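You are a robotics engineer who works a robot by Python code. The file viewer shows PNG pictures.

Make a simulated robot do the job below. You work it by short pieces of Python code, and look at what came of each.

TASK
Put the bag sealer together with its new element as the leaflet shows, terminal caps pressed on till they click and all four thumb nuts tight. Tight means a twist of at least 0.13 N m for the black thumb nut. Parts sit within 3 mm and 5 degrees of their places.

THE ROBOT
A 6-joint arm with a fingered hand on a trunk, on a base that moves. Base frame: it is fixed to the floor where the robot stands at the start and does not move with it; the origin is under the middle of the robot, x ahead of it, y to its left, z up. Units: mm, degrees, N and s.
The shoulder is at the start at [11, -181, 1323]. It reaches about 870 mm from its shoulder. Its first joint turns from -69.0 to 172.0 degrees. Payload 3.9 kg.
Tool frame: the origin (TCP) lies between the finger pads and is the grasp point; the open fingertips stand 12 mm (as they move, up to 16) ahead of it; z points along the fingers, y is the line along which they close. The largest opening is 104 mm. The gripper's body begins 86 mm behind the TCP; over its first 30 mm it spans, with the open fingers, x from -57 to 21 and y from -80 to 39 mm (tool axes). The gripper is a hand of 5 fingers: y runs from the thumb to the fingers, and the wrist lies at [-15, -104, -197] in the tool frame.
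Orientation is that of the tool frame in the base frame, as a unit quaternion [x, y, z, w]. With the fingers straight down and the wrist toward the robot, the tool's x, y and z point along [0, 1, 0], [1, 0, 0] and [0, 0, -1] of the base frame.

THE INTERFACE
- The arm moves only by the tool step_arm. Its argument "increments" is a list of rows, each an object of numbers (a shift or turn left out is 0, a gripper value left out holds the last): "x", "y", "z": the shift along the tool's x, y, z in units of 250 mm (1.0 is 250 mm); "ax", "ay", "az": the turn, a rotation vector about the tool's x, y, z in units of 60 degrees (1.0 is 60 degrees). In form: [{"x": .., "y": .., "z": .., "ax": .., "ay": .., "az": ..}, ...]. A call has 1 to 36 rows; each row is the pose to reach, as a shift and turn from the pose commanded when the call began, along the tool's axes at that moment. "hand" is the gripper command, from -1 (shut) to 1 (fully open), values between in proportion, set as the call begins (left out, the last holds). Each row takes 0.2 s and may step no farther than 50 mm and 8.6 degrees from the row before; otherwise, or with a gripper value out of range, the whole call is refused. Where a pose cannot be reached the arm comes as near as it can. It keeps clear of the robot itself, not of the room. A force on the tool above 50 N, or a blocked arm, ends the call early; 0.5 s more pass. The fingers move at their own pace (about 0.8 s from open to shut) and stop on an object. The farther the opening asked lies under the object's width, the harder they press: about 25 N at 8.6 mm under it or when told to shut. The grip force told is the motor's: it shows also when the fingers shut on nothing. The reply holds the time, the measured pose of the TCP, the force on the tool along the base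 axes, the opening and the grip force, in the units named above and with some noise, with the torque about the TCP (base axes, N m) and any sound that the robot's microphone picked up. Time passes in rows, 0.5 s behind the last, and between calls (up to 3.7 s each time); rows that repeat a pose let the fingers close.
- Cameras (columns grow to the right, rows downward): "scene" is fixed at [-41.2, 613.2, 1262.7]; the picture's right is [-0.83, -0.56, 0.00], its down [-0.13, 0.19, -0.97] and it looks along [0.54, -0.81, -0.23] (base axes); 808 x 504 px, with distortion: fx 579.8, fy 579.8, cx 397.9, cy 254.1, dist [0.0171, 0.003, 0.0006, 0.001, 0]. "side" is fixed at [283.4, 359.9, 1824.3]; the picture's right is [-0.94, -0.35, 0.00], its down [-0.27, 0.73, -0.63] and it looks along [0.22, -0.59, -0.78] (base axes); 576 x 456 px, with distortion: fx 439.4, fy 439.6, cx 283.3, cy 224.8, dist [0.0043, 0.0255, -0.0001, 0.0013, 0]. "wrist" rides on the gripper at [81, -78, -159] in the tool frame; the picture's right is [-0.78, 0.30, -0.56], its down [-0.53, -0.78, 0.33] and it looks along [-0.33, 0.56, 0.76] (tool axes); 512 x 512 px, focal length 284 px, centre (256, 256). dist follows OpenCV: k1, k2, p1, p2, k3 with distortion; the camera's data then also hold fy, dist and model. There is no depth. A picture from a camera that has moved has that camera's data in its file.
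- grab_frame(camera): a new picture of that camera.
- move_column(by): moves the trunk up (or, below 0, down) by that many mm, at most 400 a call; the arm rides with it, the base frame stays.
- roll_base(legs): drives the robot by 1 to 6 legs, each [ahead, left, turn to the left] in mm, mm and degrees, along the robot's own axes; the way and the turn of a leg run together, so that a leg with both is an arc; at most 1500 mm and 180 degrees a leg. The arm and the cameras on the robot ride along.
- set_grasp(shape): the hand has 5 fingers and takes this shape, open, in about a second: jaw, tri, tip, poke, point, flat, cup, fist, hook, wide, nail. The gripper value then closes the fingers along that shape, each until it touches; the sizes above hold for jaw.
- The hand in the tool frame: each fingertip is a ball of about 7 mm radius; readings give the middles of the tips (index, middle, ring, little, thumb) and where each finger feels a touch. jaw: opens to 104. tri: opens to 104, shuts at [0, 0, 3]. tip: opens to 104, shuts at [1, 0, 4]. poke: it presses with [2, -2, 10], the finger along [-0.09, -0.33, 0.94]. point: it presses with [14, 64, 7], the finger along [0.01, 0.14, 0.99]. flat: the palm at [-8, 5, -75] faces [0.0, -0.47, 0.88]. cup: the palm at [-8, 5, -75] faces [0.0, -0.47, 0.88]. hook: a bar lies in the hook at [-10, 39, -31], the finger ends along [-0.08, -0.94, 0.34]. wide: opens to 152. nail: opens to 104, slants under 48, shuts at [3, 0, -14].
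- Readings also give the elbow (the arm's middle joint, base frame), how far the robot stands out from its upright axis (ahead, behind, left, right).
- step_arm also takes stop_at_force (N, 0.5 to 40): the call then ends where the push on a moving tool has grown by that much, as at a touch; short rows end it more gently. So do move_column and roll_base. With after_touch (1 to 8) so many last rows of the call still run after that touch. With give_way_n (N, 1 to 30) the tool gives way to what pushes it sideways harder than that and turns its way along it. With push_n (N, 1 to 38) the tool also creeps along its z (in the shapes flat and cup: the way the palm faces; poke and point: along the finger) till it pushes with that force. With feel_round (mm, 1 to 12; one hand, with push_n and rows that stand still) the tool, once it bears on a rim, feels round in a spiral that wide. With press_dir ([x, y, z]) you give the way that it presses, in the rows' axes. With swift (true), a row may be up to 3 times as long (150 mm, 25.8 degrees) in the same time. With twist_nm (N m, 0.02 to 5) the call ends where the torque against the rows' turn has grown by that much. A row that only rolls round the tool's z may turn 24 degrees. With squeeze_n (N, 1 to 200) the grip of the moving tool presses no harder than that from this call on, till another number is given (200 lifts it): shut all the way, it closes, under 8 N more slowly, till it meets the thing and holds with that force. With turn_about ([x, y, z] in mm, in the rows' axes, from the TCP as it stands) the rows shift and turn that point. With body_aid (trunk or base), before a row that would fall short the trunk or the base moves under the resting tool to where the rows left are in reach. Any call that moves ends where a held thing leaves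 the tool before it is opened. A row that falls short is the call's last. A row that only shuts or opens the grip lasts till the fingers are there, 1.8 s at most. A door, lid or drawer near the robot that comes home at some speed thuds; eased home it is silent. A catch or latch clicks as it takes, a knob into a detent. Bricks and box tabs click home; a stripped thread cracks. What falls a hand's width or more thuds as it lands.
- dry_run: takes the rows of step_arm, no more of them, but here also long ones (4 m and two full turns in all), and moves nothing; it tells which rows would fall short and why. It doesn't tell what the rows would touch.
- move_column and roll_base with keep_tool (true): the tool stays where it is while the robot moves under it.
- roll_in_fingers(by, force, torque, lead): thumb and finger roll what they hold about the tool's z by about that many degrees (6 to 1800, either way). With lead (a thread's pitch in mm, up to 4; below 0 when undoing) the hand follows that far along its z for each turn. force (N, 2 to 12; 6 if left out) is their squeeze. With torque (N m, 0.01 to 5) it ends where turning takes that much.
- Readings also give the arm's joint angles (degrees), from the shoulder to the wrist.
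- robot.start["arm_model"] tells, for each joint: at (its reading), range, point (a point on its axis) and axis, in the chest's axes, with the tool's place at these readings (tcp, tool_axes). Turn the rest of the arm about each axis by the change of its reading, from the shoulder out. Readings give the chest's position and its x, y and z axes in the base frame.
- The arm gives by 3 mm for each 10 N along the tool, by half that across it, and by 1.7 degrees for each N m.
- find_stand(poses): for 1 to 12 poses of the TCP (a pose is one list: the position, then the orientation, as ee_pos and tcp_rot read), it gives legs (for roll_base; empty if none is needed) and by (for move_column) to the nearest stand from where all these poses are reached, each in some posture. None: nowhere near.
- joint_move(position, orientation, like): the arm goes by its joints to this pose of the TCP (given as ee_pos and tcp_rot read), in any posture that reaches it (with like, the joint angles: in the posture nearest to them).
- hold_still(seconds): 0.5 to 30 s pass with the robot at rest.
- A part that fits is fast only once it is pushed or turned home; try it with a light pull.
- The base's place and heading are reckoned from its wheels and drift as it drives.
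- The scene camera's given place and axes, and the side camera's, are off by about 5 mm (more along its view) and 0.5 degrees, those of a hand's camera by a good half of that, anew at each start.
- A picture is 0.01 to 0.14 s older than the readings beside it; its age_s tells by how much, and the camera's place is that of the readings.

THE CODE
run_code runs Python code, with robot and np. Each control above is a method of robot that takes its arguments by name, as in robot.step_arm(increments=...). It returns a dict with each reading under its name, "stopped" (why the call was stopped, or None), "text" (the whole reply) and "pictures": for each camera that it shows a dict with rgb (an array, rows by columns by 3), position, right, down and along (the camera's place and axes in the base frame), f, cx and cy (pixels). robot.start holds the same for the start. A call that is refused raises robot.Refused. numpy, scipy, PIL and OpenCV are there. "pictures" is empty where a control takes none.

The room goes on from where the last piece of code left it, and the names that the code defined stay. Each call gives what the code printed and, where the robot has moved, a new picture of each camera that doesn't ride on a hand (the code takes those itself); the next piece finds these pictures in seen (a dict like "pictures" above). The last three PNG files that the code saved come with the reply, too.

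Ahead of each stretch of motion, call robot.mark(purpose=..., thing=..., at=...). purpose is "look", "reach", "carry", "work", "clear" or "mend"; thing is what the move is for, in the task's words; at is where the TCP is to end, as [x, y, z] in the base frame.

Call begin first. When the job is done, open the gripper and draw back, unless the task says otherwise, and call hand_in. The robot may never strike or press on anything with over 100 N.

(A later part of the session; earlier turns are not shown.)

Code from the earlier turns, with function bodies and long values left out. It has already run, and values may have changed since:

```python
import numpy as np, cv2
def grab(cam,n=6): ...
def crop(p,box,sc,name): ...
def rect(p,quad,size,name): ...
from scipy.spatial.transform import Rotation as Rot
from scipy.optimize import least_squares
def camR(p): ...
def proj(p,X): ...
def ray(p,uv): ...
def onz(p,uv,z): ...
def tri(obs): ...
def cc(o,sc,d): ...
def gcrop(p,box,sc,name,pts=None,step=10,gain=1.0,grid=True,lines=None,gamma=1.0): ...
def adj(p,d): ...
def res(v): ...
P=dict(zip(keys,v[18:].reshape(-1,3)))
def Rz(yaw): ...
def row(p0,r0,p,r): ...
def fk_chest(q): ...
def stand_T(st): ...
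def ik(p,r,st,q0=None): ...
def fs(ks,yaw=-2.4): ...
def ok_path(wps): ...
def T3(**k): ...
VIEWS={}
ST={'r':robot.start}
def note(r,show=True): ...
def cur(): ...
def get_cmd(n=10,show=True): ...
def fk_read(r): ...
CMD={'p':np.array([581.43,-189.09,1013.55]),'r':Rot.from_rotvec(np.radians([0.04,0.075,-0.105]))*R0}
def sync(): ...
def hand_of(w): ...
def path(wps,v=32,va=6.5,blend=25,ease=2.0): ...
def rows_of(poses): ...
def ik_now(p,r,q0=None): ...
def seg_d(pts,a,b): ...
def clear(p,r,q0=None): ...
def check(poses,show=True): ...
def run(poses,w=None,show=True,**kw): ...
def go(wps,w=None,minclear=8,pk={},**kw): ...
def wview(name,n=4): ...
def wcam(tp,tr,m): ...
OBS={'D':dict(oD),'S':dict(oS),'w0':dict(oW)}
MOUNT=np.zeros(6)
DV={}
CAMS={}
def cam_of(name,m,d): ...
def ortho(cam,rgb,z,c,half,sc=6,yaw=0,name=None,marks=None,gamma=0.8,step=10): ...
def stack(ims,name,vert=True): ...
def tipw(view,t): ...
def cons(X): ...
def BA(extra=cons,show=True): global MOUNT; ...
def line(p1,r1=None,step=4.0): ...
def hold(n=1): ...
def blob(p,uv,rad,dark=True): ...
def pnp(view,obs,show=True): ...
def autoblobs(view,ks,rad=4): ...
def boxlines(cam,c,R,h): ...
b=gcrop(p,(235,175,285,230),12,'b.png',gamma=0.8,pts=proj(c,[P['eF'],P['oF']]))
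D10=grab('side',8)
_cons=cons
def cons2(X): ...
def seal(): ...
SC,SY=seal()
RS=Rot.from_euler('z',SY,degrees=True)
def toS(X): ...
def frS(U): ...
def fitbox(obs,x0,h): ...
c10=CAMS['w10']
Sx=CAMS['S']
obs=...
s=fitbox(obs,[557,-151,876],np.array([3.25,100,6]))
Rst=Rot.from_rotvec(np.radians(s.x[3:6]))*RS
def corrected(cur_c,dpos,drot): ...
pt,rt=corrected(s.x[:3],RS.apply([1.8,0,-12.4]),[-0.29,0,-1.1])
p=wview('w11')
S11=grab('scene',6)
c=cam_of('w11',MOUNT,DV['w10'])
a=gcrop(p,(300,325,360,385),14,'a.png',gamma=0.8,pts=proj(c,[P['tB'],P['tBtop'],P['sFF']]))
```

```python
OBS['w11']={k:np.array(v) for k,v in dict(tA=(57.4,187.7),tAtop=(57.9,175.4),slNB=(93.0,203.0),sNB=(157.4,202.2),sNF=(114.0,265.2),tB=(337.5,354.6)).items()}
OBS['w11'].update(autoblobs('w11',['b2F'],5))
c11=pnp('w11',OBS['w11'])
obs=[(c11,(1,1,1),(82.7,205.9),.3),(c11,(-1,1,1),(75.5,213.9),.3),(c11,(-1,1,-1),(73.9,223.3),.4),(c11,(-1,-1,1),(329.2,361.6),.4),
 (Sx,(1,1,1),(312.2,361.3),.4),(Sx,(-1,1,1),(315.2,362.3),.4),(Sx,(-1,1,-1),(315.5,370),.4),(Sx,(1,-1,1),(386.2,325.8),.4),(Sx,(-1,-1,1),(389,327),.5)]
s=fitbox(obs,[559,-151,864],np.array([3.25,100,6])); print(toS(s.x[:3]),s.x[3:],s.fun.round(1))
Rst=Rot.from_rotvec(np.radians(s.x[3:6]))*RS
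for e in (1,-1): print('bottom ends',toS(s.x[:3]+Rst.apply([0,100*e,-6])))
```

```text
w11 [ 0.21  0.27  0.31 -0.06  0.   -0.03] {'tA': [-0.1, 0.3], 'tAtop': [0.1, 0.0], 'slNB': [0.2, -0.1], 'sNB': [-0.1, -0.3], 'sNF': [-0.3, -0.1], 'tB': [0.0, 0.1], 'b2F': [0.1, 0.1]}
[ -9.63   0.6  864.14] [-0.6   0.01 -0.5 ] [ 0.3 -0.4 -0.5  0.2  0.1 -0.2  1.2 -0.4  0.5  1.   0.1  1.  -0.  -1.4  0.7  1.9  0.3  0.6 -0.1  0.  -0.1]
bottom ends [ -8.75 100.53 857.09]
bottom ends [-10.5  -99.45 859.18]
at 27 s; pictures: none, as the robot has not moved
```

```python
pt,rt=corrected(s.x[:3],RS.apply([-0.5,-0.4,-1.0]),[0.3,0,0.4])
ps=[(pt+[0,0,-dz],rt) for dz in (0,1.2,2.4,3.4)]
r=run(ps,stop_at_force=1.5)
p=wview('w12')
r=run(hold(2),w=16); print(r['fingertips'])
p=wview('w13'); S13=grab('scene',6); c=cam_of('w13',MOUNT,DV['w11'])
gcrop(p,(35,160,175,280),11,'w.png',gamma=0.8,pts=proj(c,[P[k] for k in ('tA','tAtop','slNB','sNB','sNF')]))
a=gcrop(p,(300,325,360,385),14,'a.png',gamma=0.8,pts=proj(c,[P['tB'],P['tBtop'],P['sFF']]))
gcrop(S13,(295,315,405,380),13,'b.png',gamma=0.8)
```

```text
t 28.1 pos [559.6, -167.7, 868.7] F [0.0, 0.2, -0.3] T [0.02, 0.02, -0.06] w 2.1 g 10.3 stop stopped in row 4: the force on the tool changed by as much as was asked; the commanded pose now lies on the row's line, as far along as the tool got
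    touch: [[9.6, 2.0, 4.6], [-8.7, 2.5, 3.8], -, -, [0.0, -5.0, 3.1]]
    joints allow a turn about the tool's z of: [140.0, -90.0]
    stopped in row 4: the force on the tool changed by as much as was asked; the commanded pose now lies on the row's line, as far along as the tool got
cmd [ 559.17 -167.75  867.25] rot err [ 0.02  0.04 -3.08] rms 0.5987337366326291
t 29.6 pos [558.7, -167.6, 868.7] F [-0.1, 0.4, -0.3] T [0.0, -0.01, -0.03] w 15.7 g 0.1 stop None
    mean force: [0.05, -0.13, 0.27]
    joints allow a turn about the tool's z of: [140.0, -90.0]
[[7.8, 14.8, 3.9], [-8.7, 14.9, 3.7], [-24.5, -5.9, -57.2], [-36.8, -7.8, -63.5], [-0.4, -15.3, 3.2]]
at 30 s; pictures: scene, side, w.png, a.png, b.png
```

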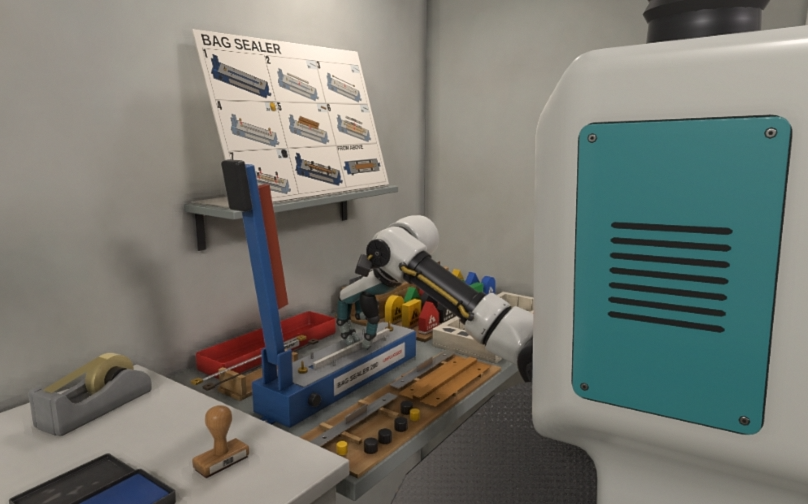

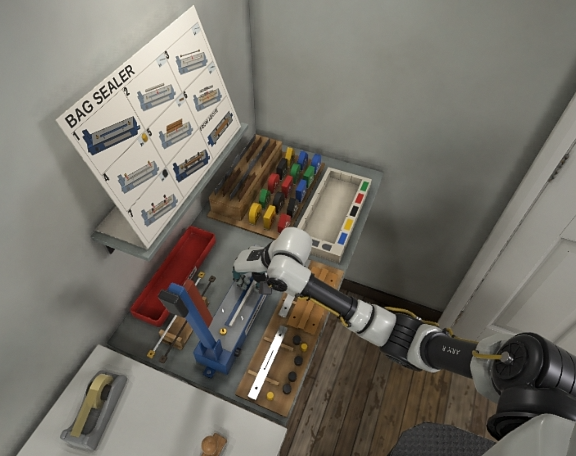

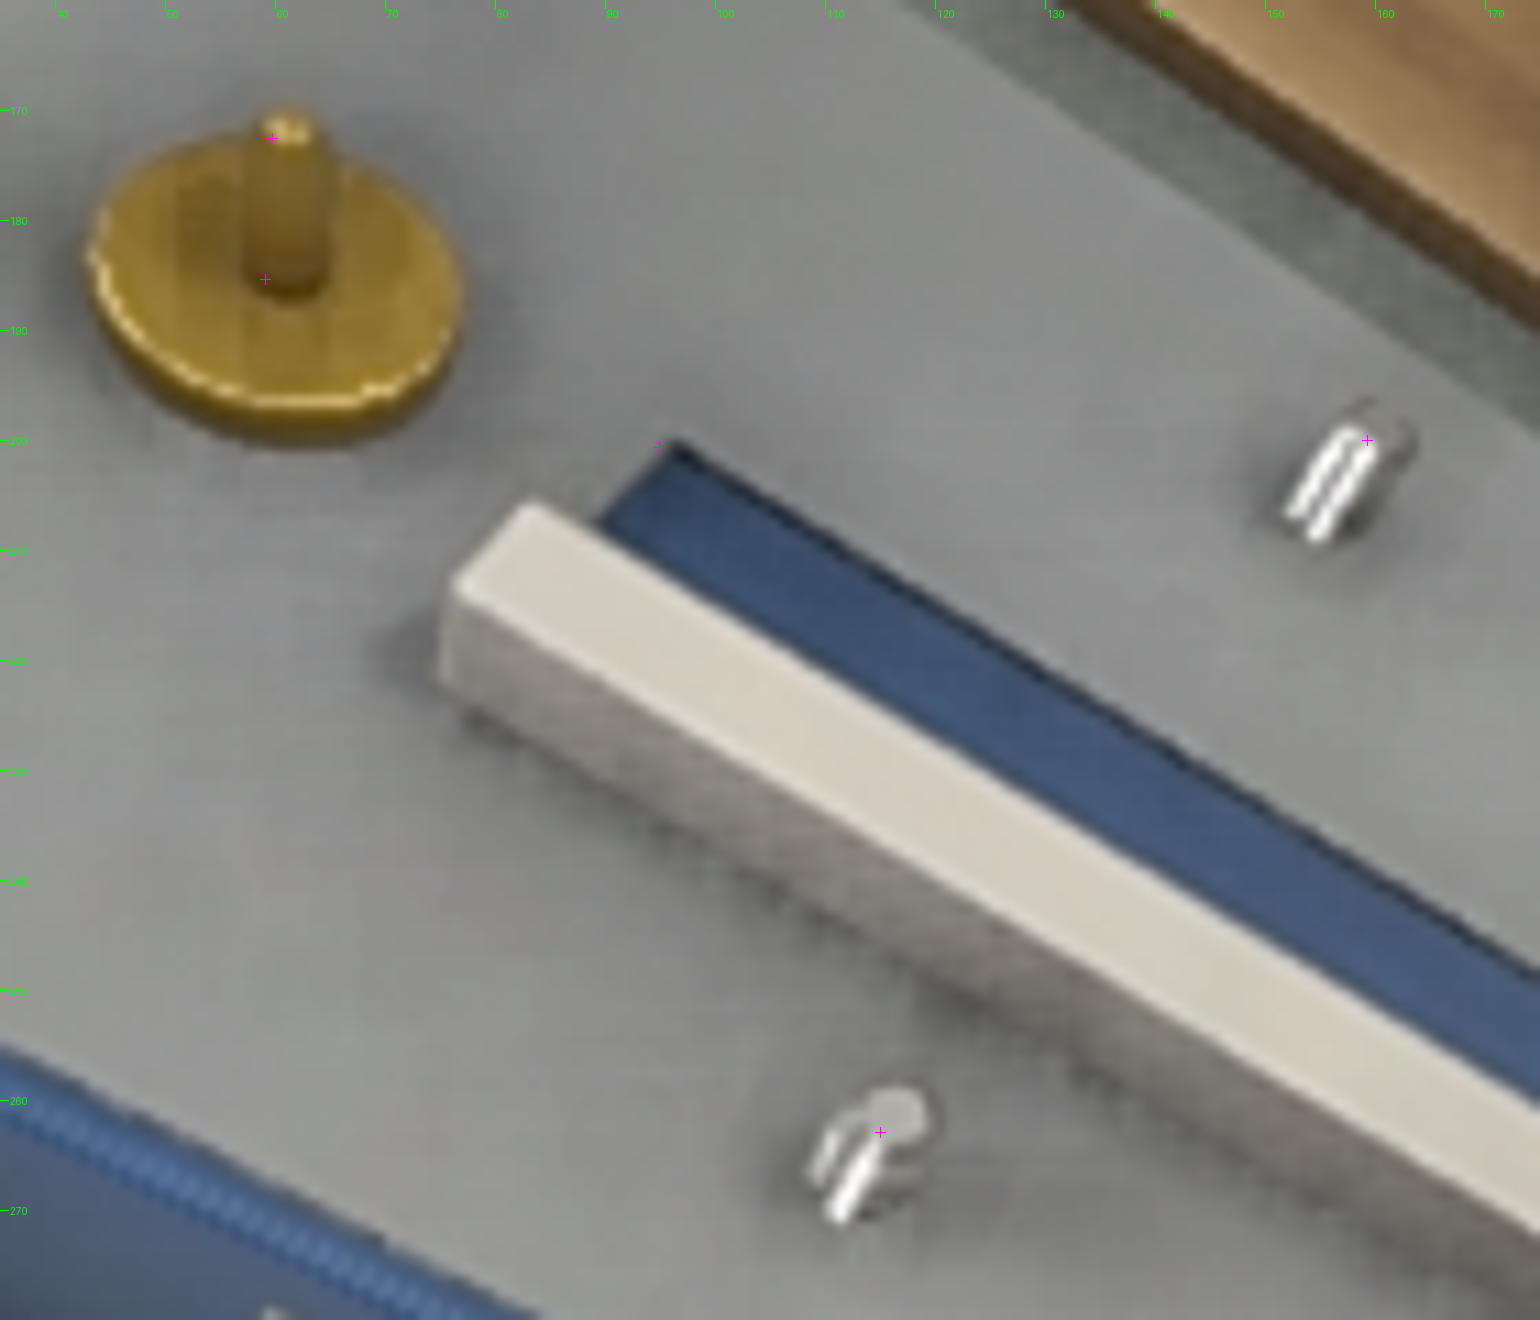

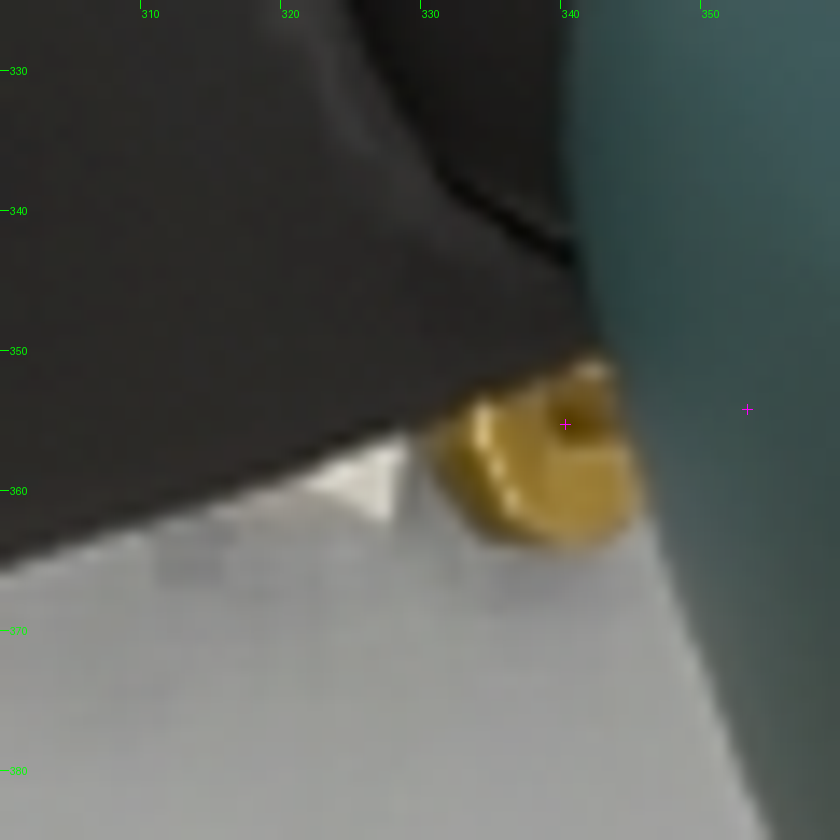

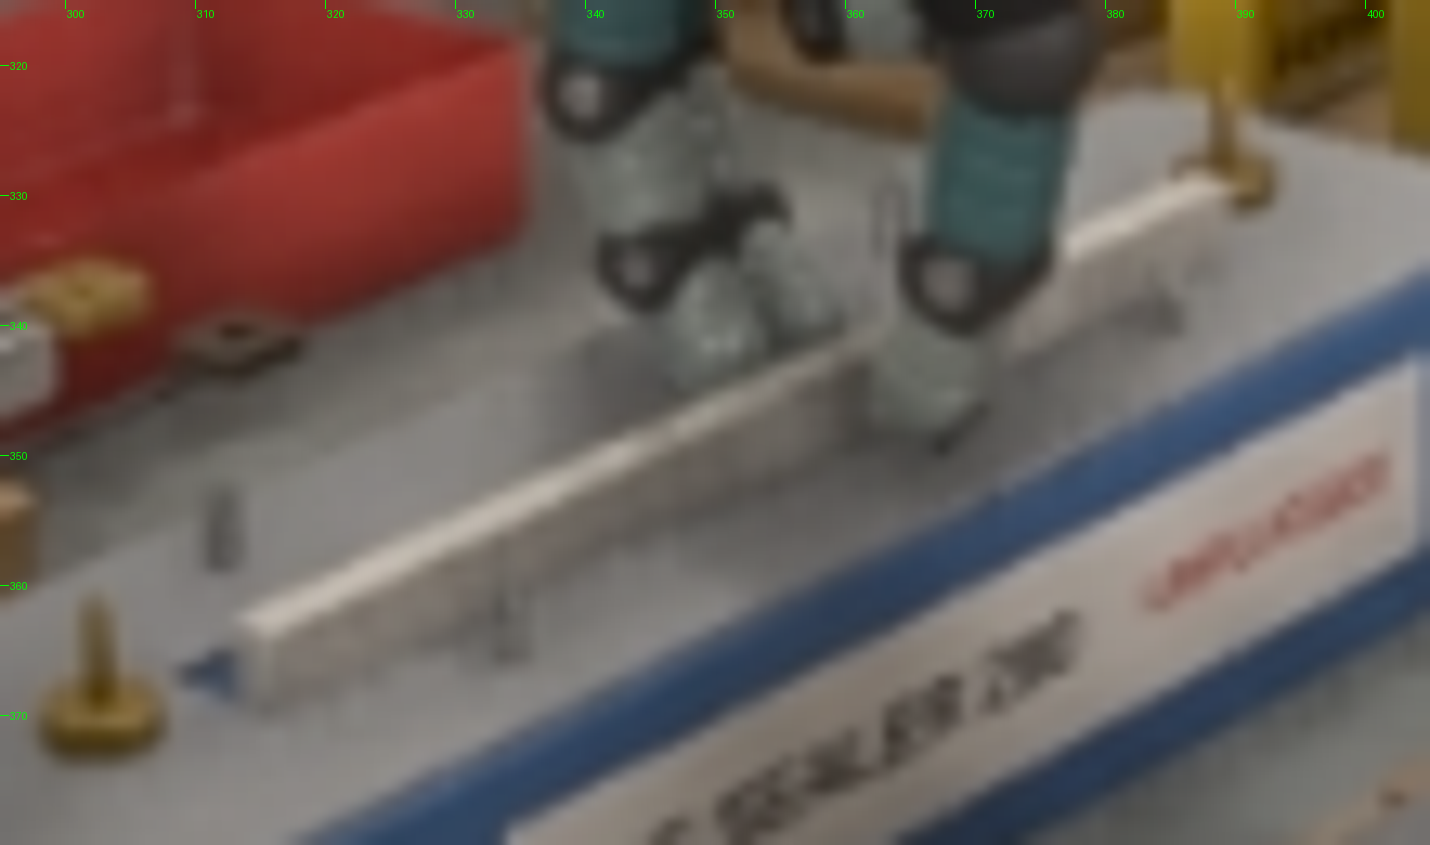

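```python
OBS['w13']={k:np.array(v) for k,v in dict(tA=(60.8,184.0),tAtop=(61.2,171.5),slNB=(96.3,199.4),sNB=(160.5,199.4),sNF=(116.5,261.2),tB=(340.7,354.6)).items()}
OBS['w13'].update(autoblobs('w13',['b2F'],5))
c13=pnp('w13',OBS['w13'])
for nm,uv in (('NB',(83.2,205.1)),('NF',(75.9,212.9)),('FF',(327.8,362.3))): print(nm,toS(onz(c13,uv,868.2)))
print('NF bottom',toS(onz(c13,(74.7,221.9),856.2)))
print([toS(tipw('w13',t)) for t in ST['r']['fingertips']])
```

```text
w13 [-0.77  0.36  0.32  0.02  0.08  0.12] {'tA': [0.0, 0.2], 'tAtop': [0.3, -0.2], 'slNB': [0.1, 0.1], 'sNB': [-0.2, -0.4], 'sNF': [-0.3, 0.1], 'tB': [-0.0, -0.1], 'b2F': [0.0, 0.2]}
NB [ -7.63 100.74 868.2 ]
NF [-13.89 100.79 868.2 ]
FF [-15.41 -97.39 868.2 ]
NF bottom [-13.66 100.77 856.2 ]
[array([  5.58,  -9.09, 863.64]), array([  5.55, -25.59, 863.83]), array([-15.24, -41.26, 924.77]), array([-17.22, -53.55, 931.06]), array([-24.58, -17.06, 864.4 ])]
at 30 s; pictures: none, as the robot has not moved
```

```python
robot.mark(purpose='mend',thing='insulating strip',at=list(CMD['p']+RS.apply([13.5,0,7.5])))
ps=[(CMD['p']+RS.apply(d),CMD['r']) for d in ((1,0,3),(3,0,5.3),(5.5,0,6.2),(8,0,6.9),(10.5,0,7.3),(12.5,0,7.5),(13.5,0,7.5))]
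r=run(ps)
p=wview('w14'); S14=grab('scene',6); c=cam_of('w14',MOUNT,DV['w13'])
gcrop(p,(35,170,275,350),6.4,'w.png',gamma=0.8,pts=proj(c,[P[k] for k in ('tA','tAtop','slNB','sNB','sNF')]))
a=gcrop(p,(270,335,360,395),14,'a.png',gamma=0.8,pts=proj(c,[P['tB'],P['tBtop'],P['sFF']]))
gcrop(S14,(295,315,405,380),13,'b.png',gamma=0.8)
```

```text
t 31.3 pos [573.5, -168.0, 874.7] F [0.7, 0.2, 0.2] T [-0.01, 0.02, -0.02] w 15.7 g 0.1 stop None
    joints allow a turn about the tool's z of: [130.0, -80.0]
at 32 s; pictures: scene, side, w.png, a.png, b.png
```

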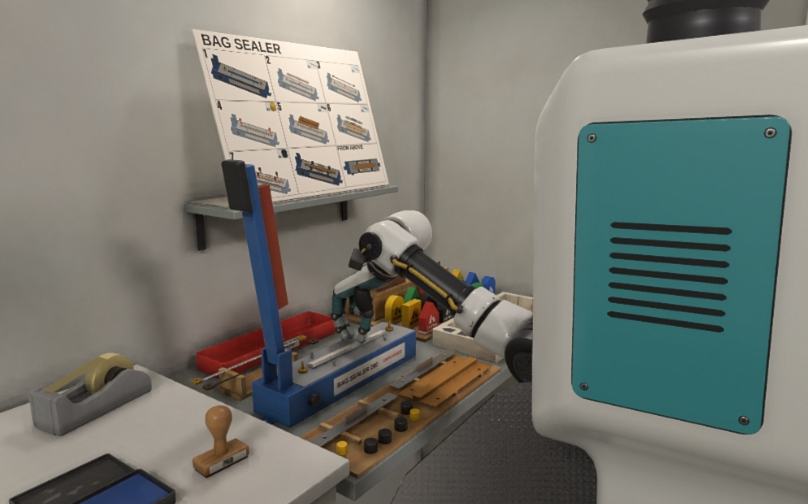

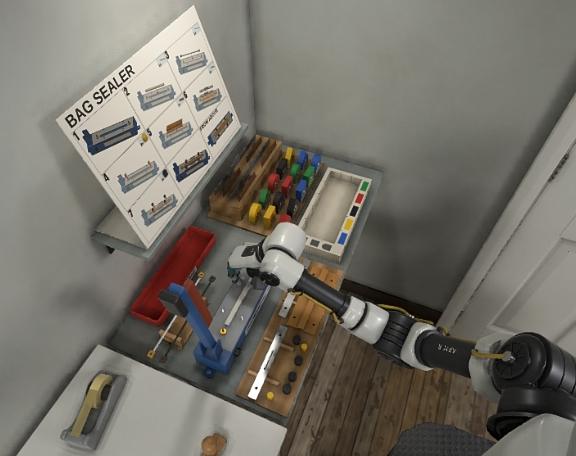

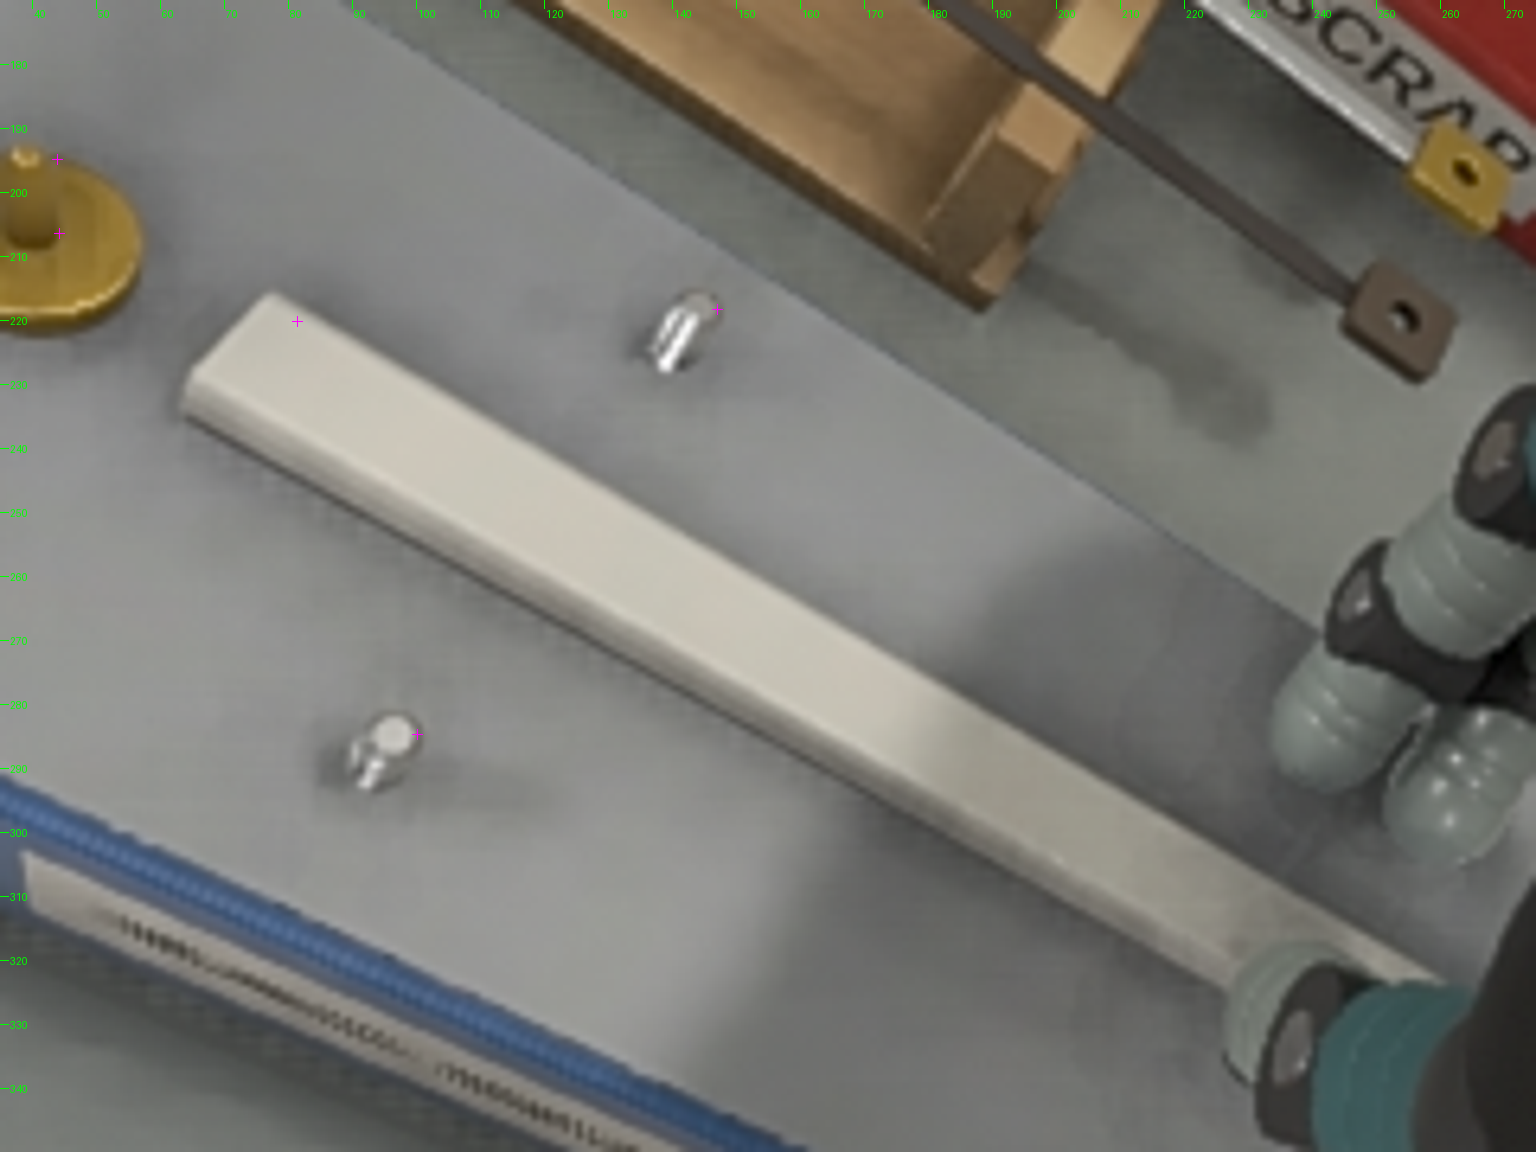

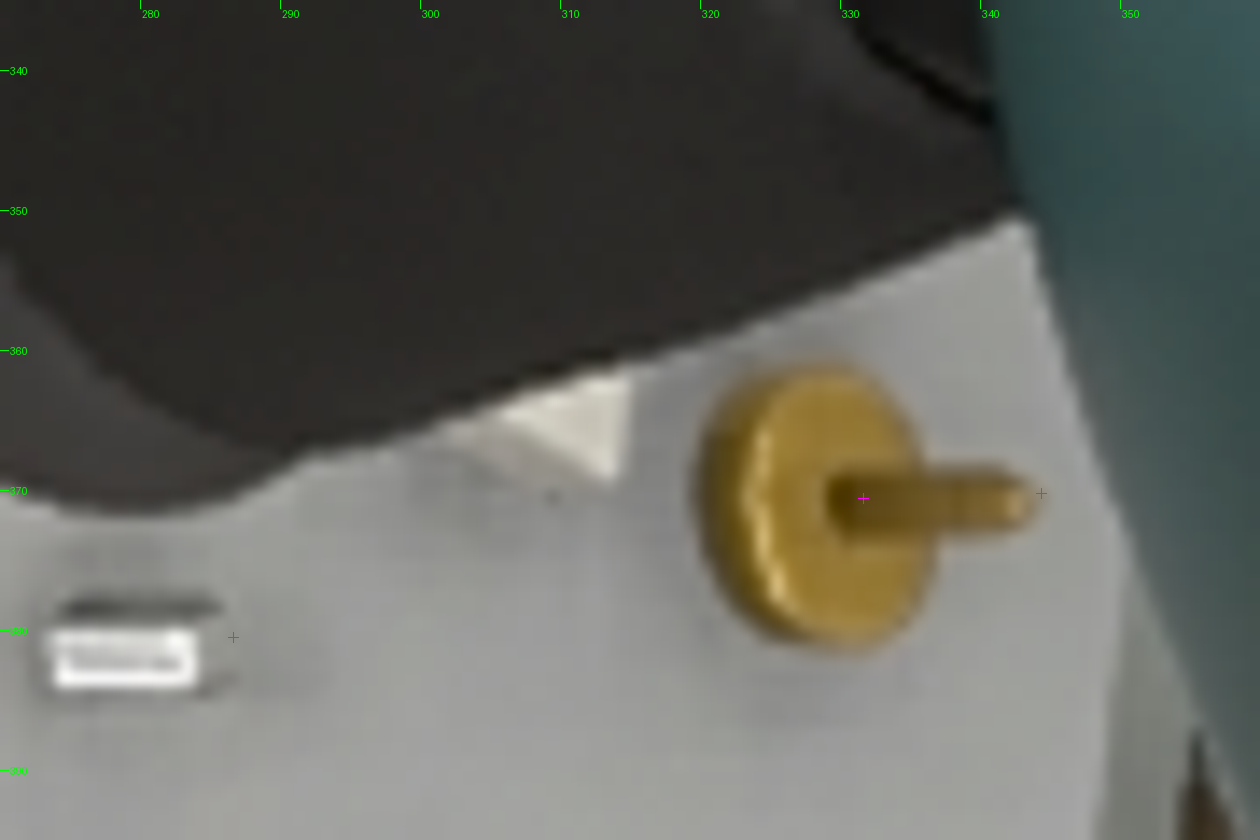

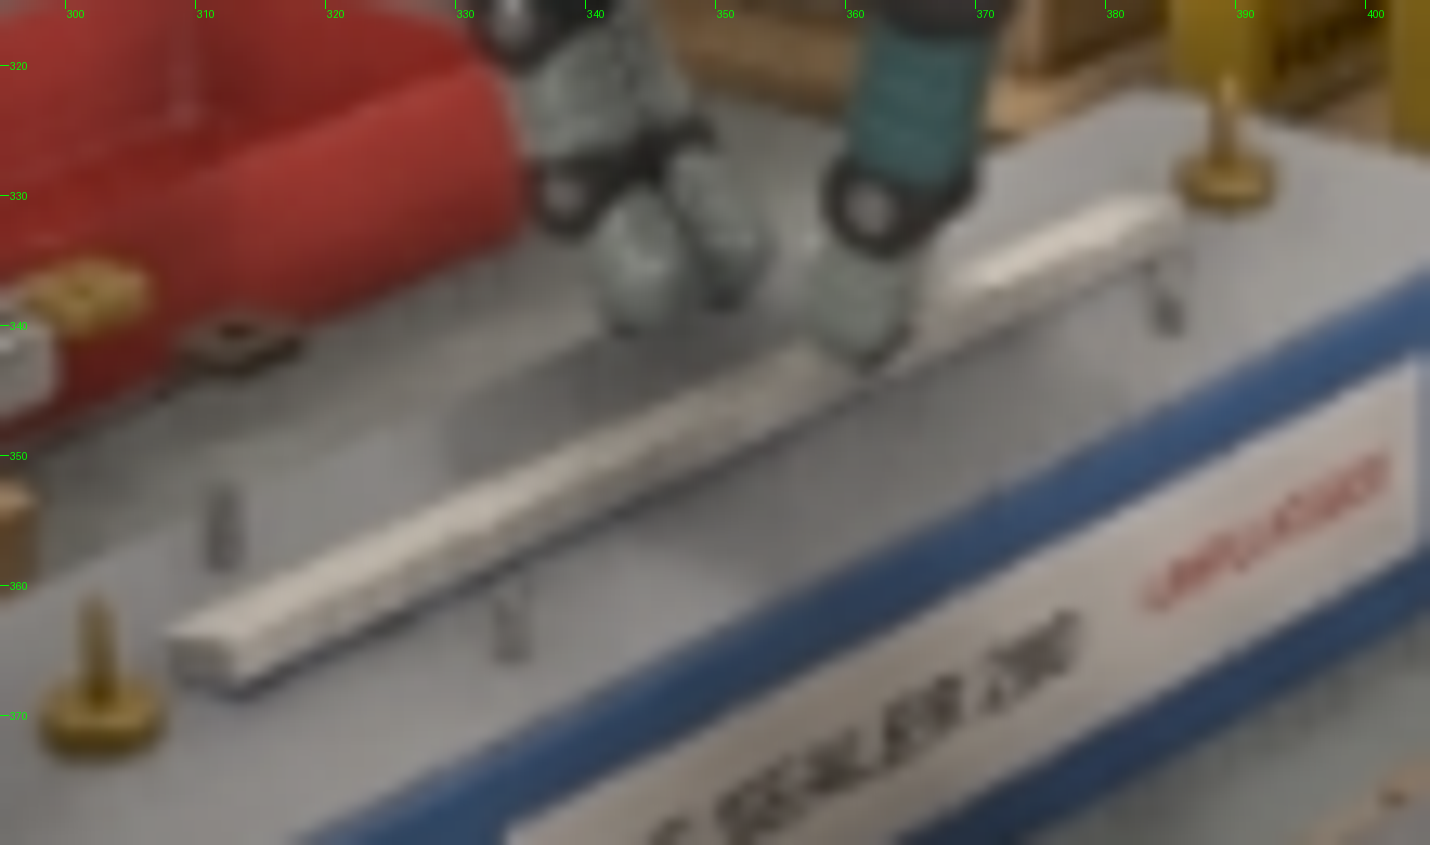

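```python
OBS['w14']={k:np.array(v) for k,v in dict(tA=(39.9,206.0),tAtop=(39.2,194.0),sNB=(144.4,218.0),sNF=(96.4,284.7),tB=(330.4,370.9),tBtop=(343.2,370.8),sFF=(284.6,381.0),eF=(264,197.0),oF=(254.3,219.8)).items()}
OBS['w14'].update(autoblobs('w14',['b2F'],5))
c14=pnp('w14',OBS['w14'])
for nm,uv,us in (('NB',(77.3,215.3),(307.6,363.6)),('NF',(64.3,228.4),(313.2,365.4)),('FF',(314.3,370.0),(386,330.8)),('NFb',(62.8,234.3),(313.2,368.3))):
    X,e=tri([(c14,np.array(uv)),(Sx,np.array(us))]); print(nm,toS(X),e,[toS(onz(c14,uv,z)).round(1).tolist() for z in (860.7,862.7)])
a=gcrop(VIEWS['w14'],(55,205,115,255),16,'w.png',gamma=0.9)
gcrop(S14,(303,355,325,375),40,'a.png',gamma=0.9); D14=grab('side',8); gcrop(D14,(215,295,250,340),24,'b.png')
```

```text
w14 [ 0.14 -1.28  0.08  0.03  0.41  0.07] {'tA': [0.3, -0.1], 'tAtop': [0.2, 0.3], 'sNB': [-0.2, -0.3], 'sNF': [-0.0, 0.1], 'tB': [0.0, -0.1], 'tBtop': [-0.1, -0.2], 'sFF': [0.2, -0.0], 'eF': [-0.1, -0.0], 'oF': [0.0, 0.0], 'b2F': [-0.3, 0.1]}
NB [  5.63 100.68 862.77] [[0.0, -0.2], [0.1, 0.0]] [[6.4, 101.0, 860.7], [5.5, 100.6, 862.7]]
NF [ -6.07 100.56 862.99] [[-0.0, 1.3], [-0.4, -0.2]] [[-4.5, 101.5, 860.7], [-5.3, 101.1, 862.7]]
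FF [ -6.92 -98.35 862.83] [[-0.1, -0.1], [0.0, -0.0]] [[-6.2, -100.4, 860.7], [-6.9, -98.5, 862.7]]
NFb [ -6.92 100.66 857.78] [[-0.0, -0.0], [0.0, 0.0]] [[-8.0, 100.1, 860.7], [-8.7, 99.6, 862.7]]
at 32 s; pictures: w.png, a.png, b.png
```

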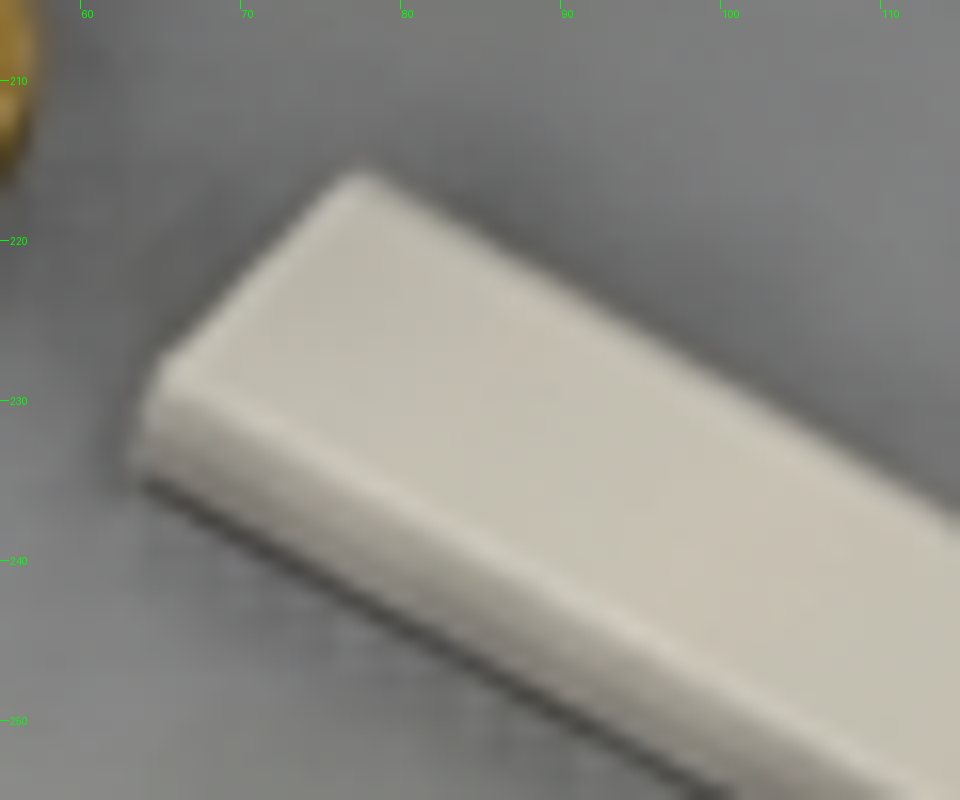

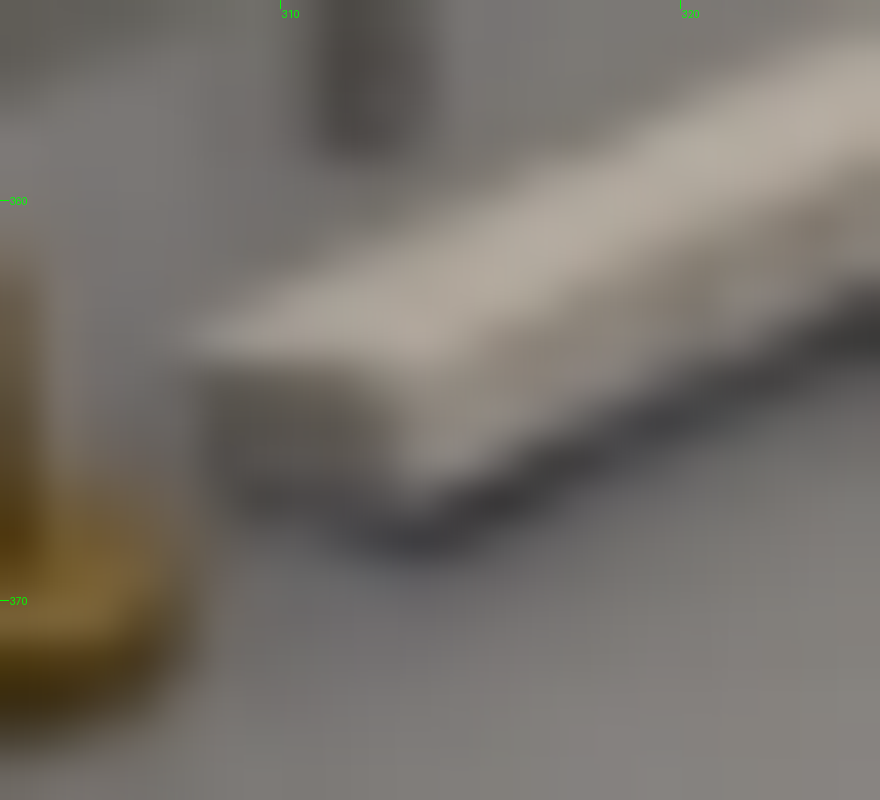

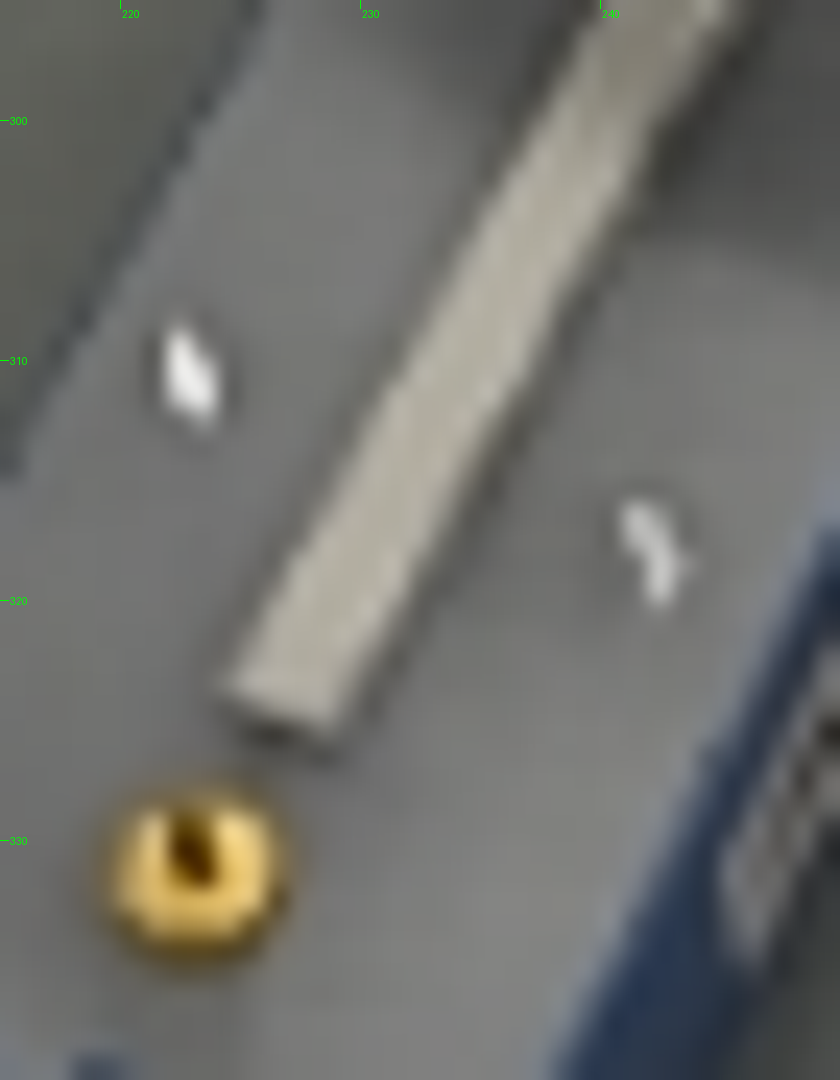

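```python
robot.mark(purpose='work',thing='insulating strip',at=list(CMD['p']+RS.apply([2.5,-3,-5])))
ds=[(0,0,-1.5),(0,0,-2.5),(0,0,-2.5),(0,0,-2.5)]+[(2.5*k/7,-3*k/7,-2.5) for k in range(1,8)]+[(2.5,-3,-2.5)]*2
r=run([(CMD['p']+RS.apply(d),CMD['r']) for d in ds],push_n=2.5)
p=wview('w15'); S15=grab('scene',6); c=cam_of('w15',MOUNT,DV['w14'])
gcrop(p,(20,170,260,350),6.4,'w.png',gamma=0.8,pts=proj(c,[P[k] for k in ('tA','tAtop','slNB','sNB','sNF')]))
a=gcrop(p,(270,335,360,395),14,'a.png',gamma=0.8,pts=proj(c,[P['tB'],P['tBtop'],P['sFF']]))
gcrop(S15,(295,315,405,380),13,'b.png',gamma=0.8)
```

```text
t 34.7 pos [574.9, -173.2, 867.5] F [-2.1, 1.9, 3.2] T [0.03, 0.04, -0.01] w 15.8 g 0.1 stop None
    mean force: [-2.67, 1.6, 2.79]
    touch: [[8.2, 16.7, 11.9], -, -, -, [-0.5, -11.7, 6.7]]
    joints allow a turn about the tool's z of: [120.0, -80.0]
cmd [ 575.84 -173.06  866.74] rot err [-0.03  0.03 -3.08] rms 0.4240526230762438
at 35 s; pictures: scene, side, w.png, a.png, b.png
```

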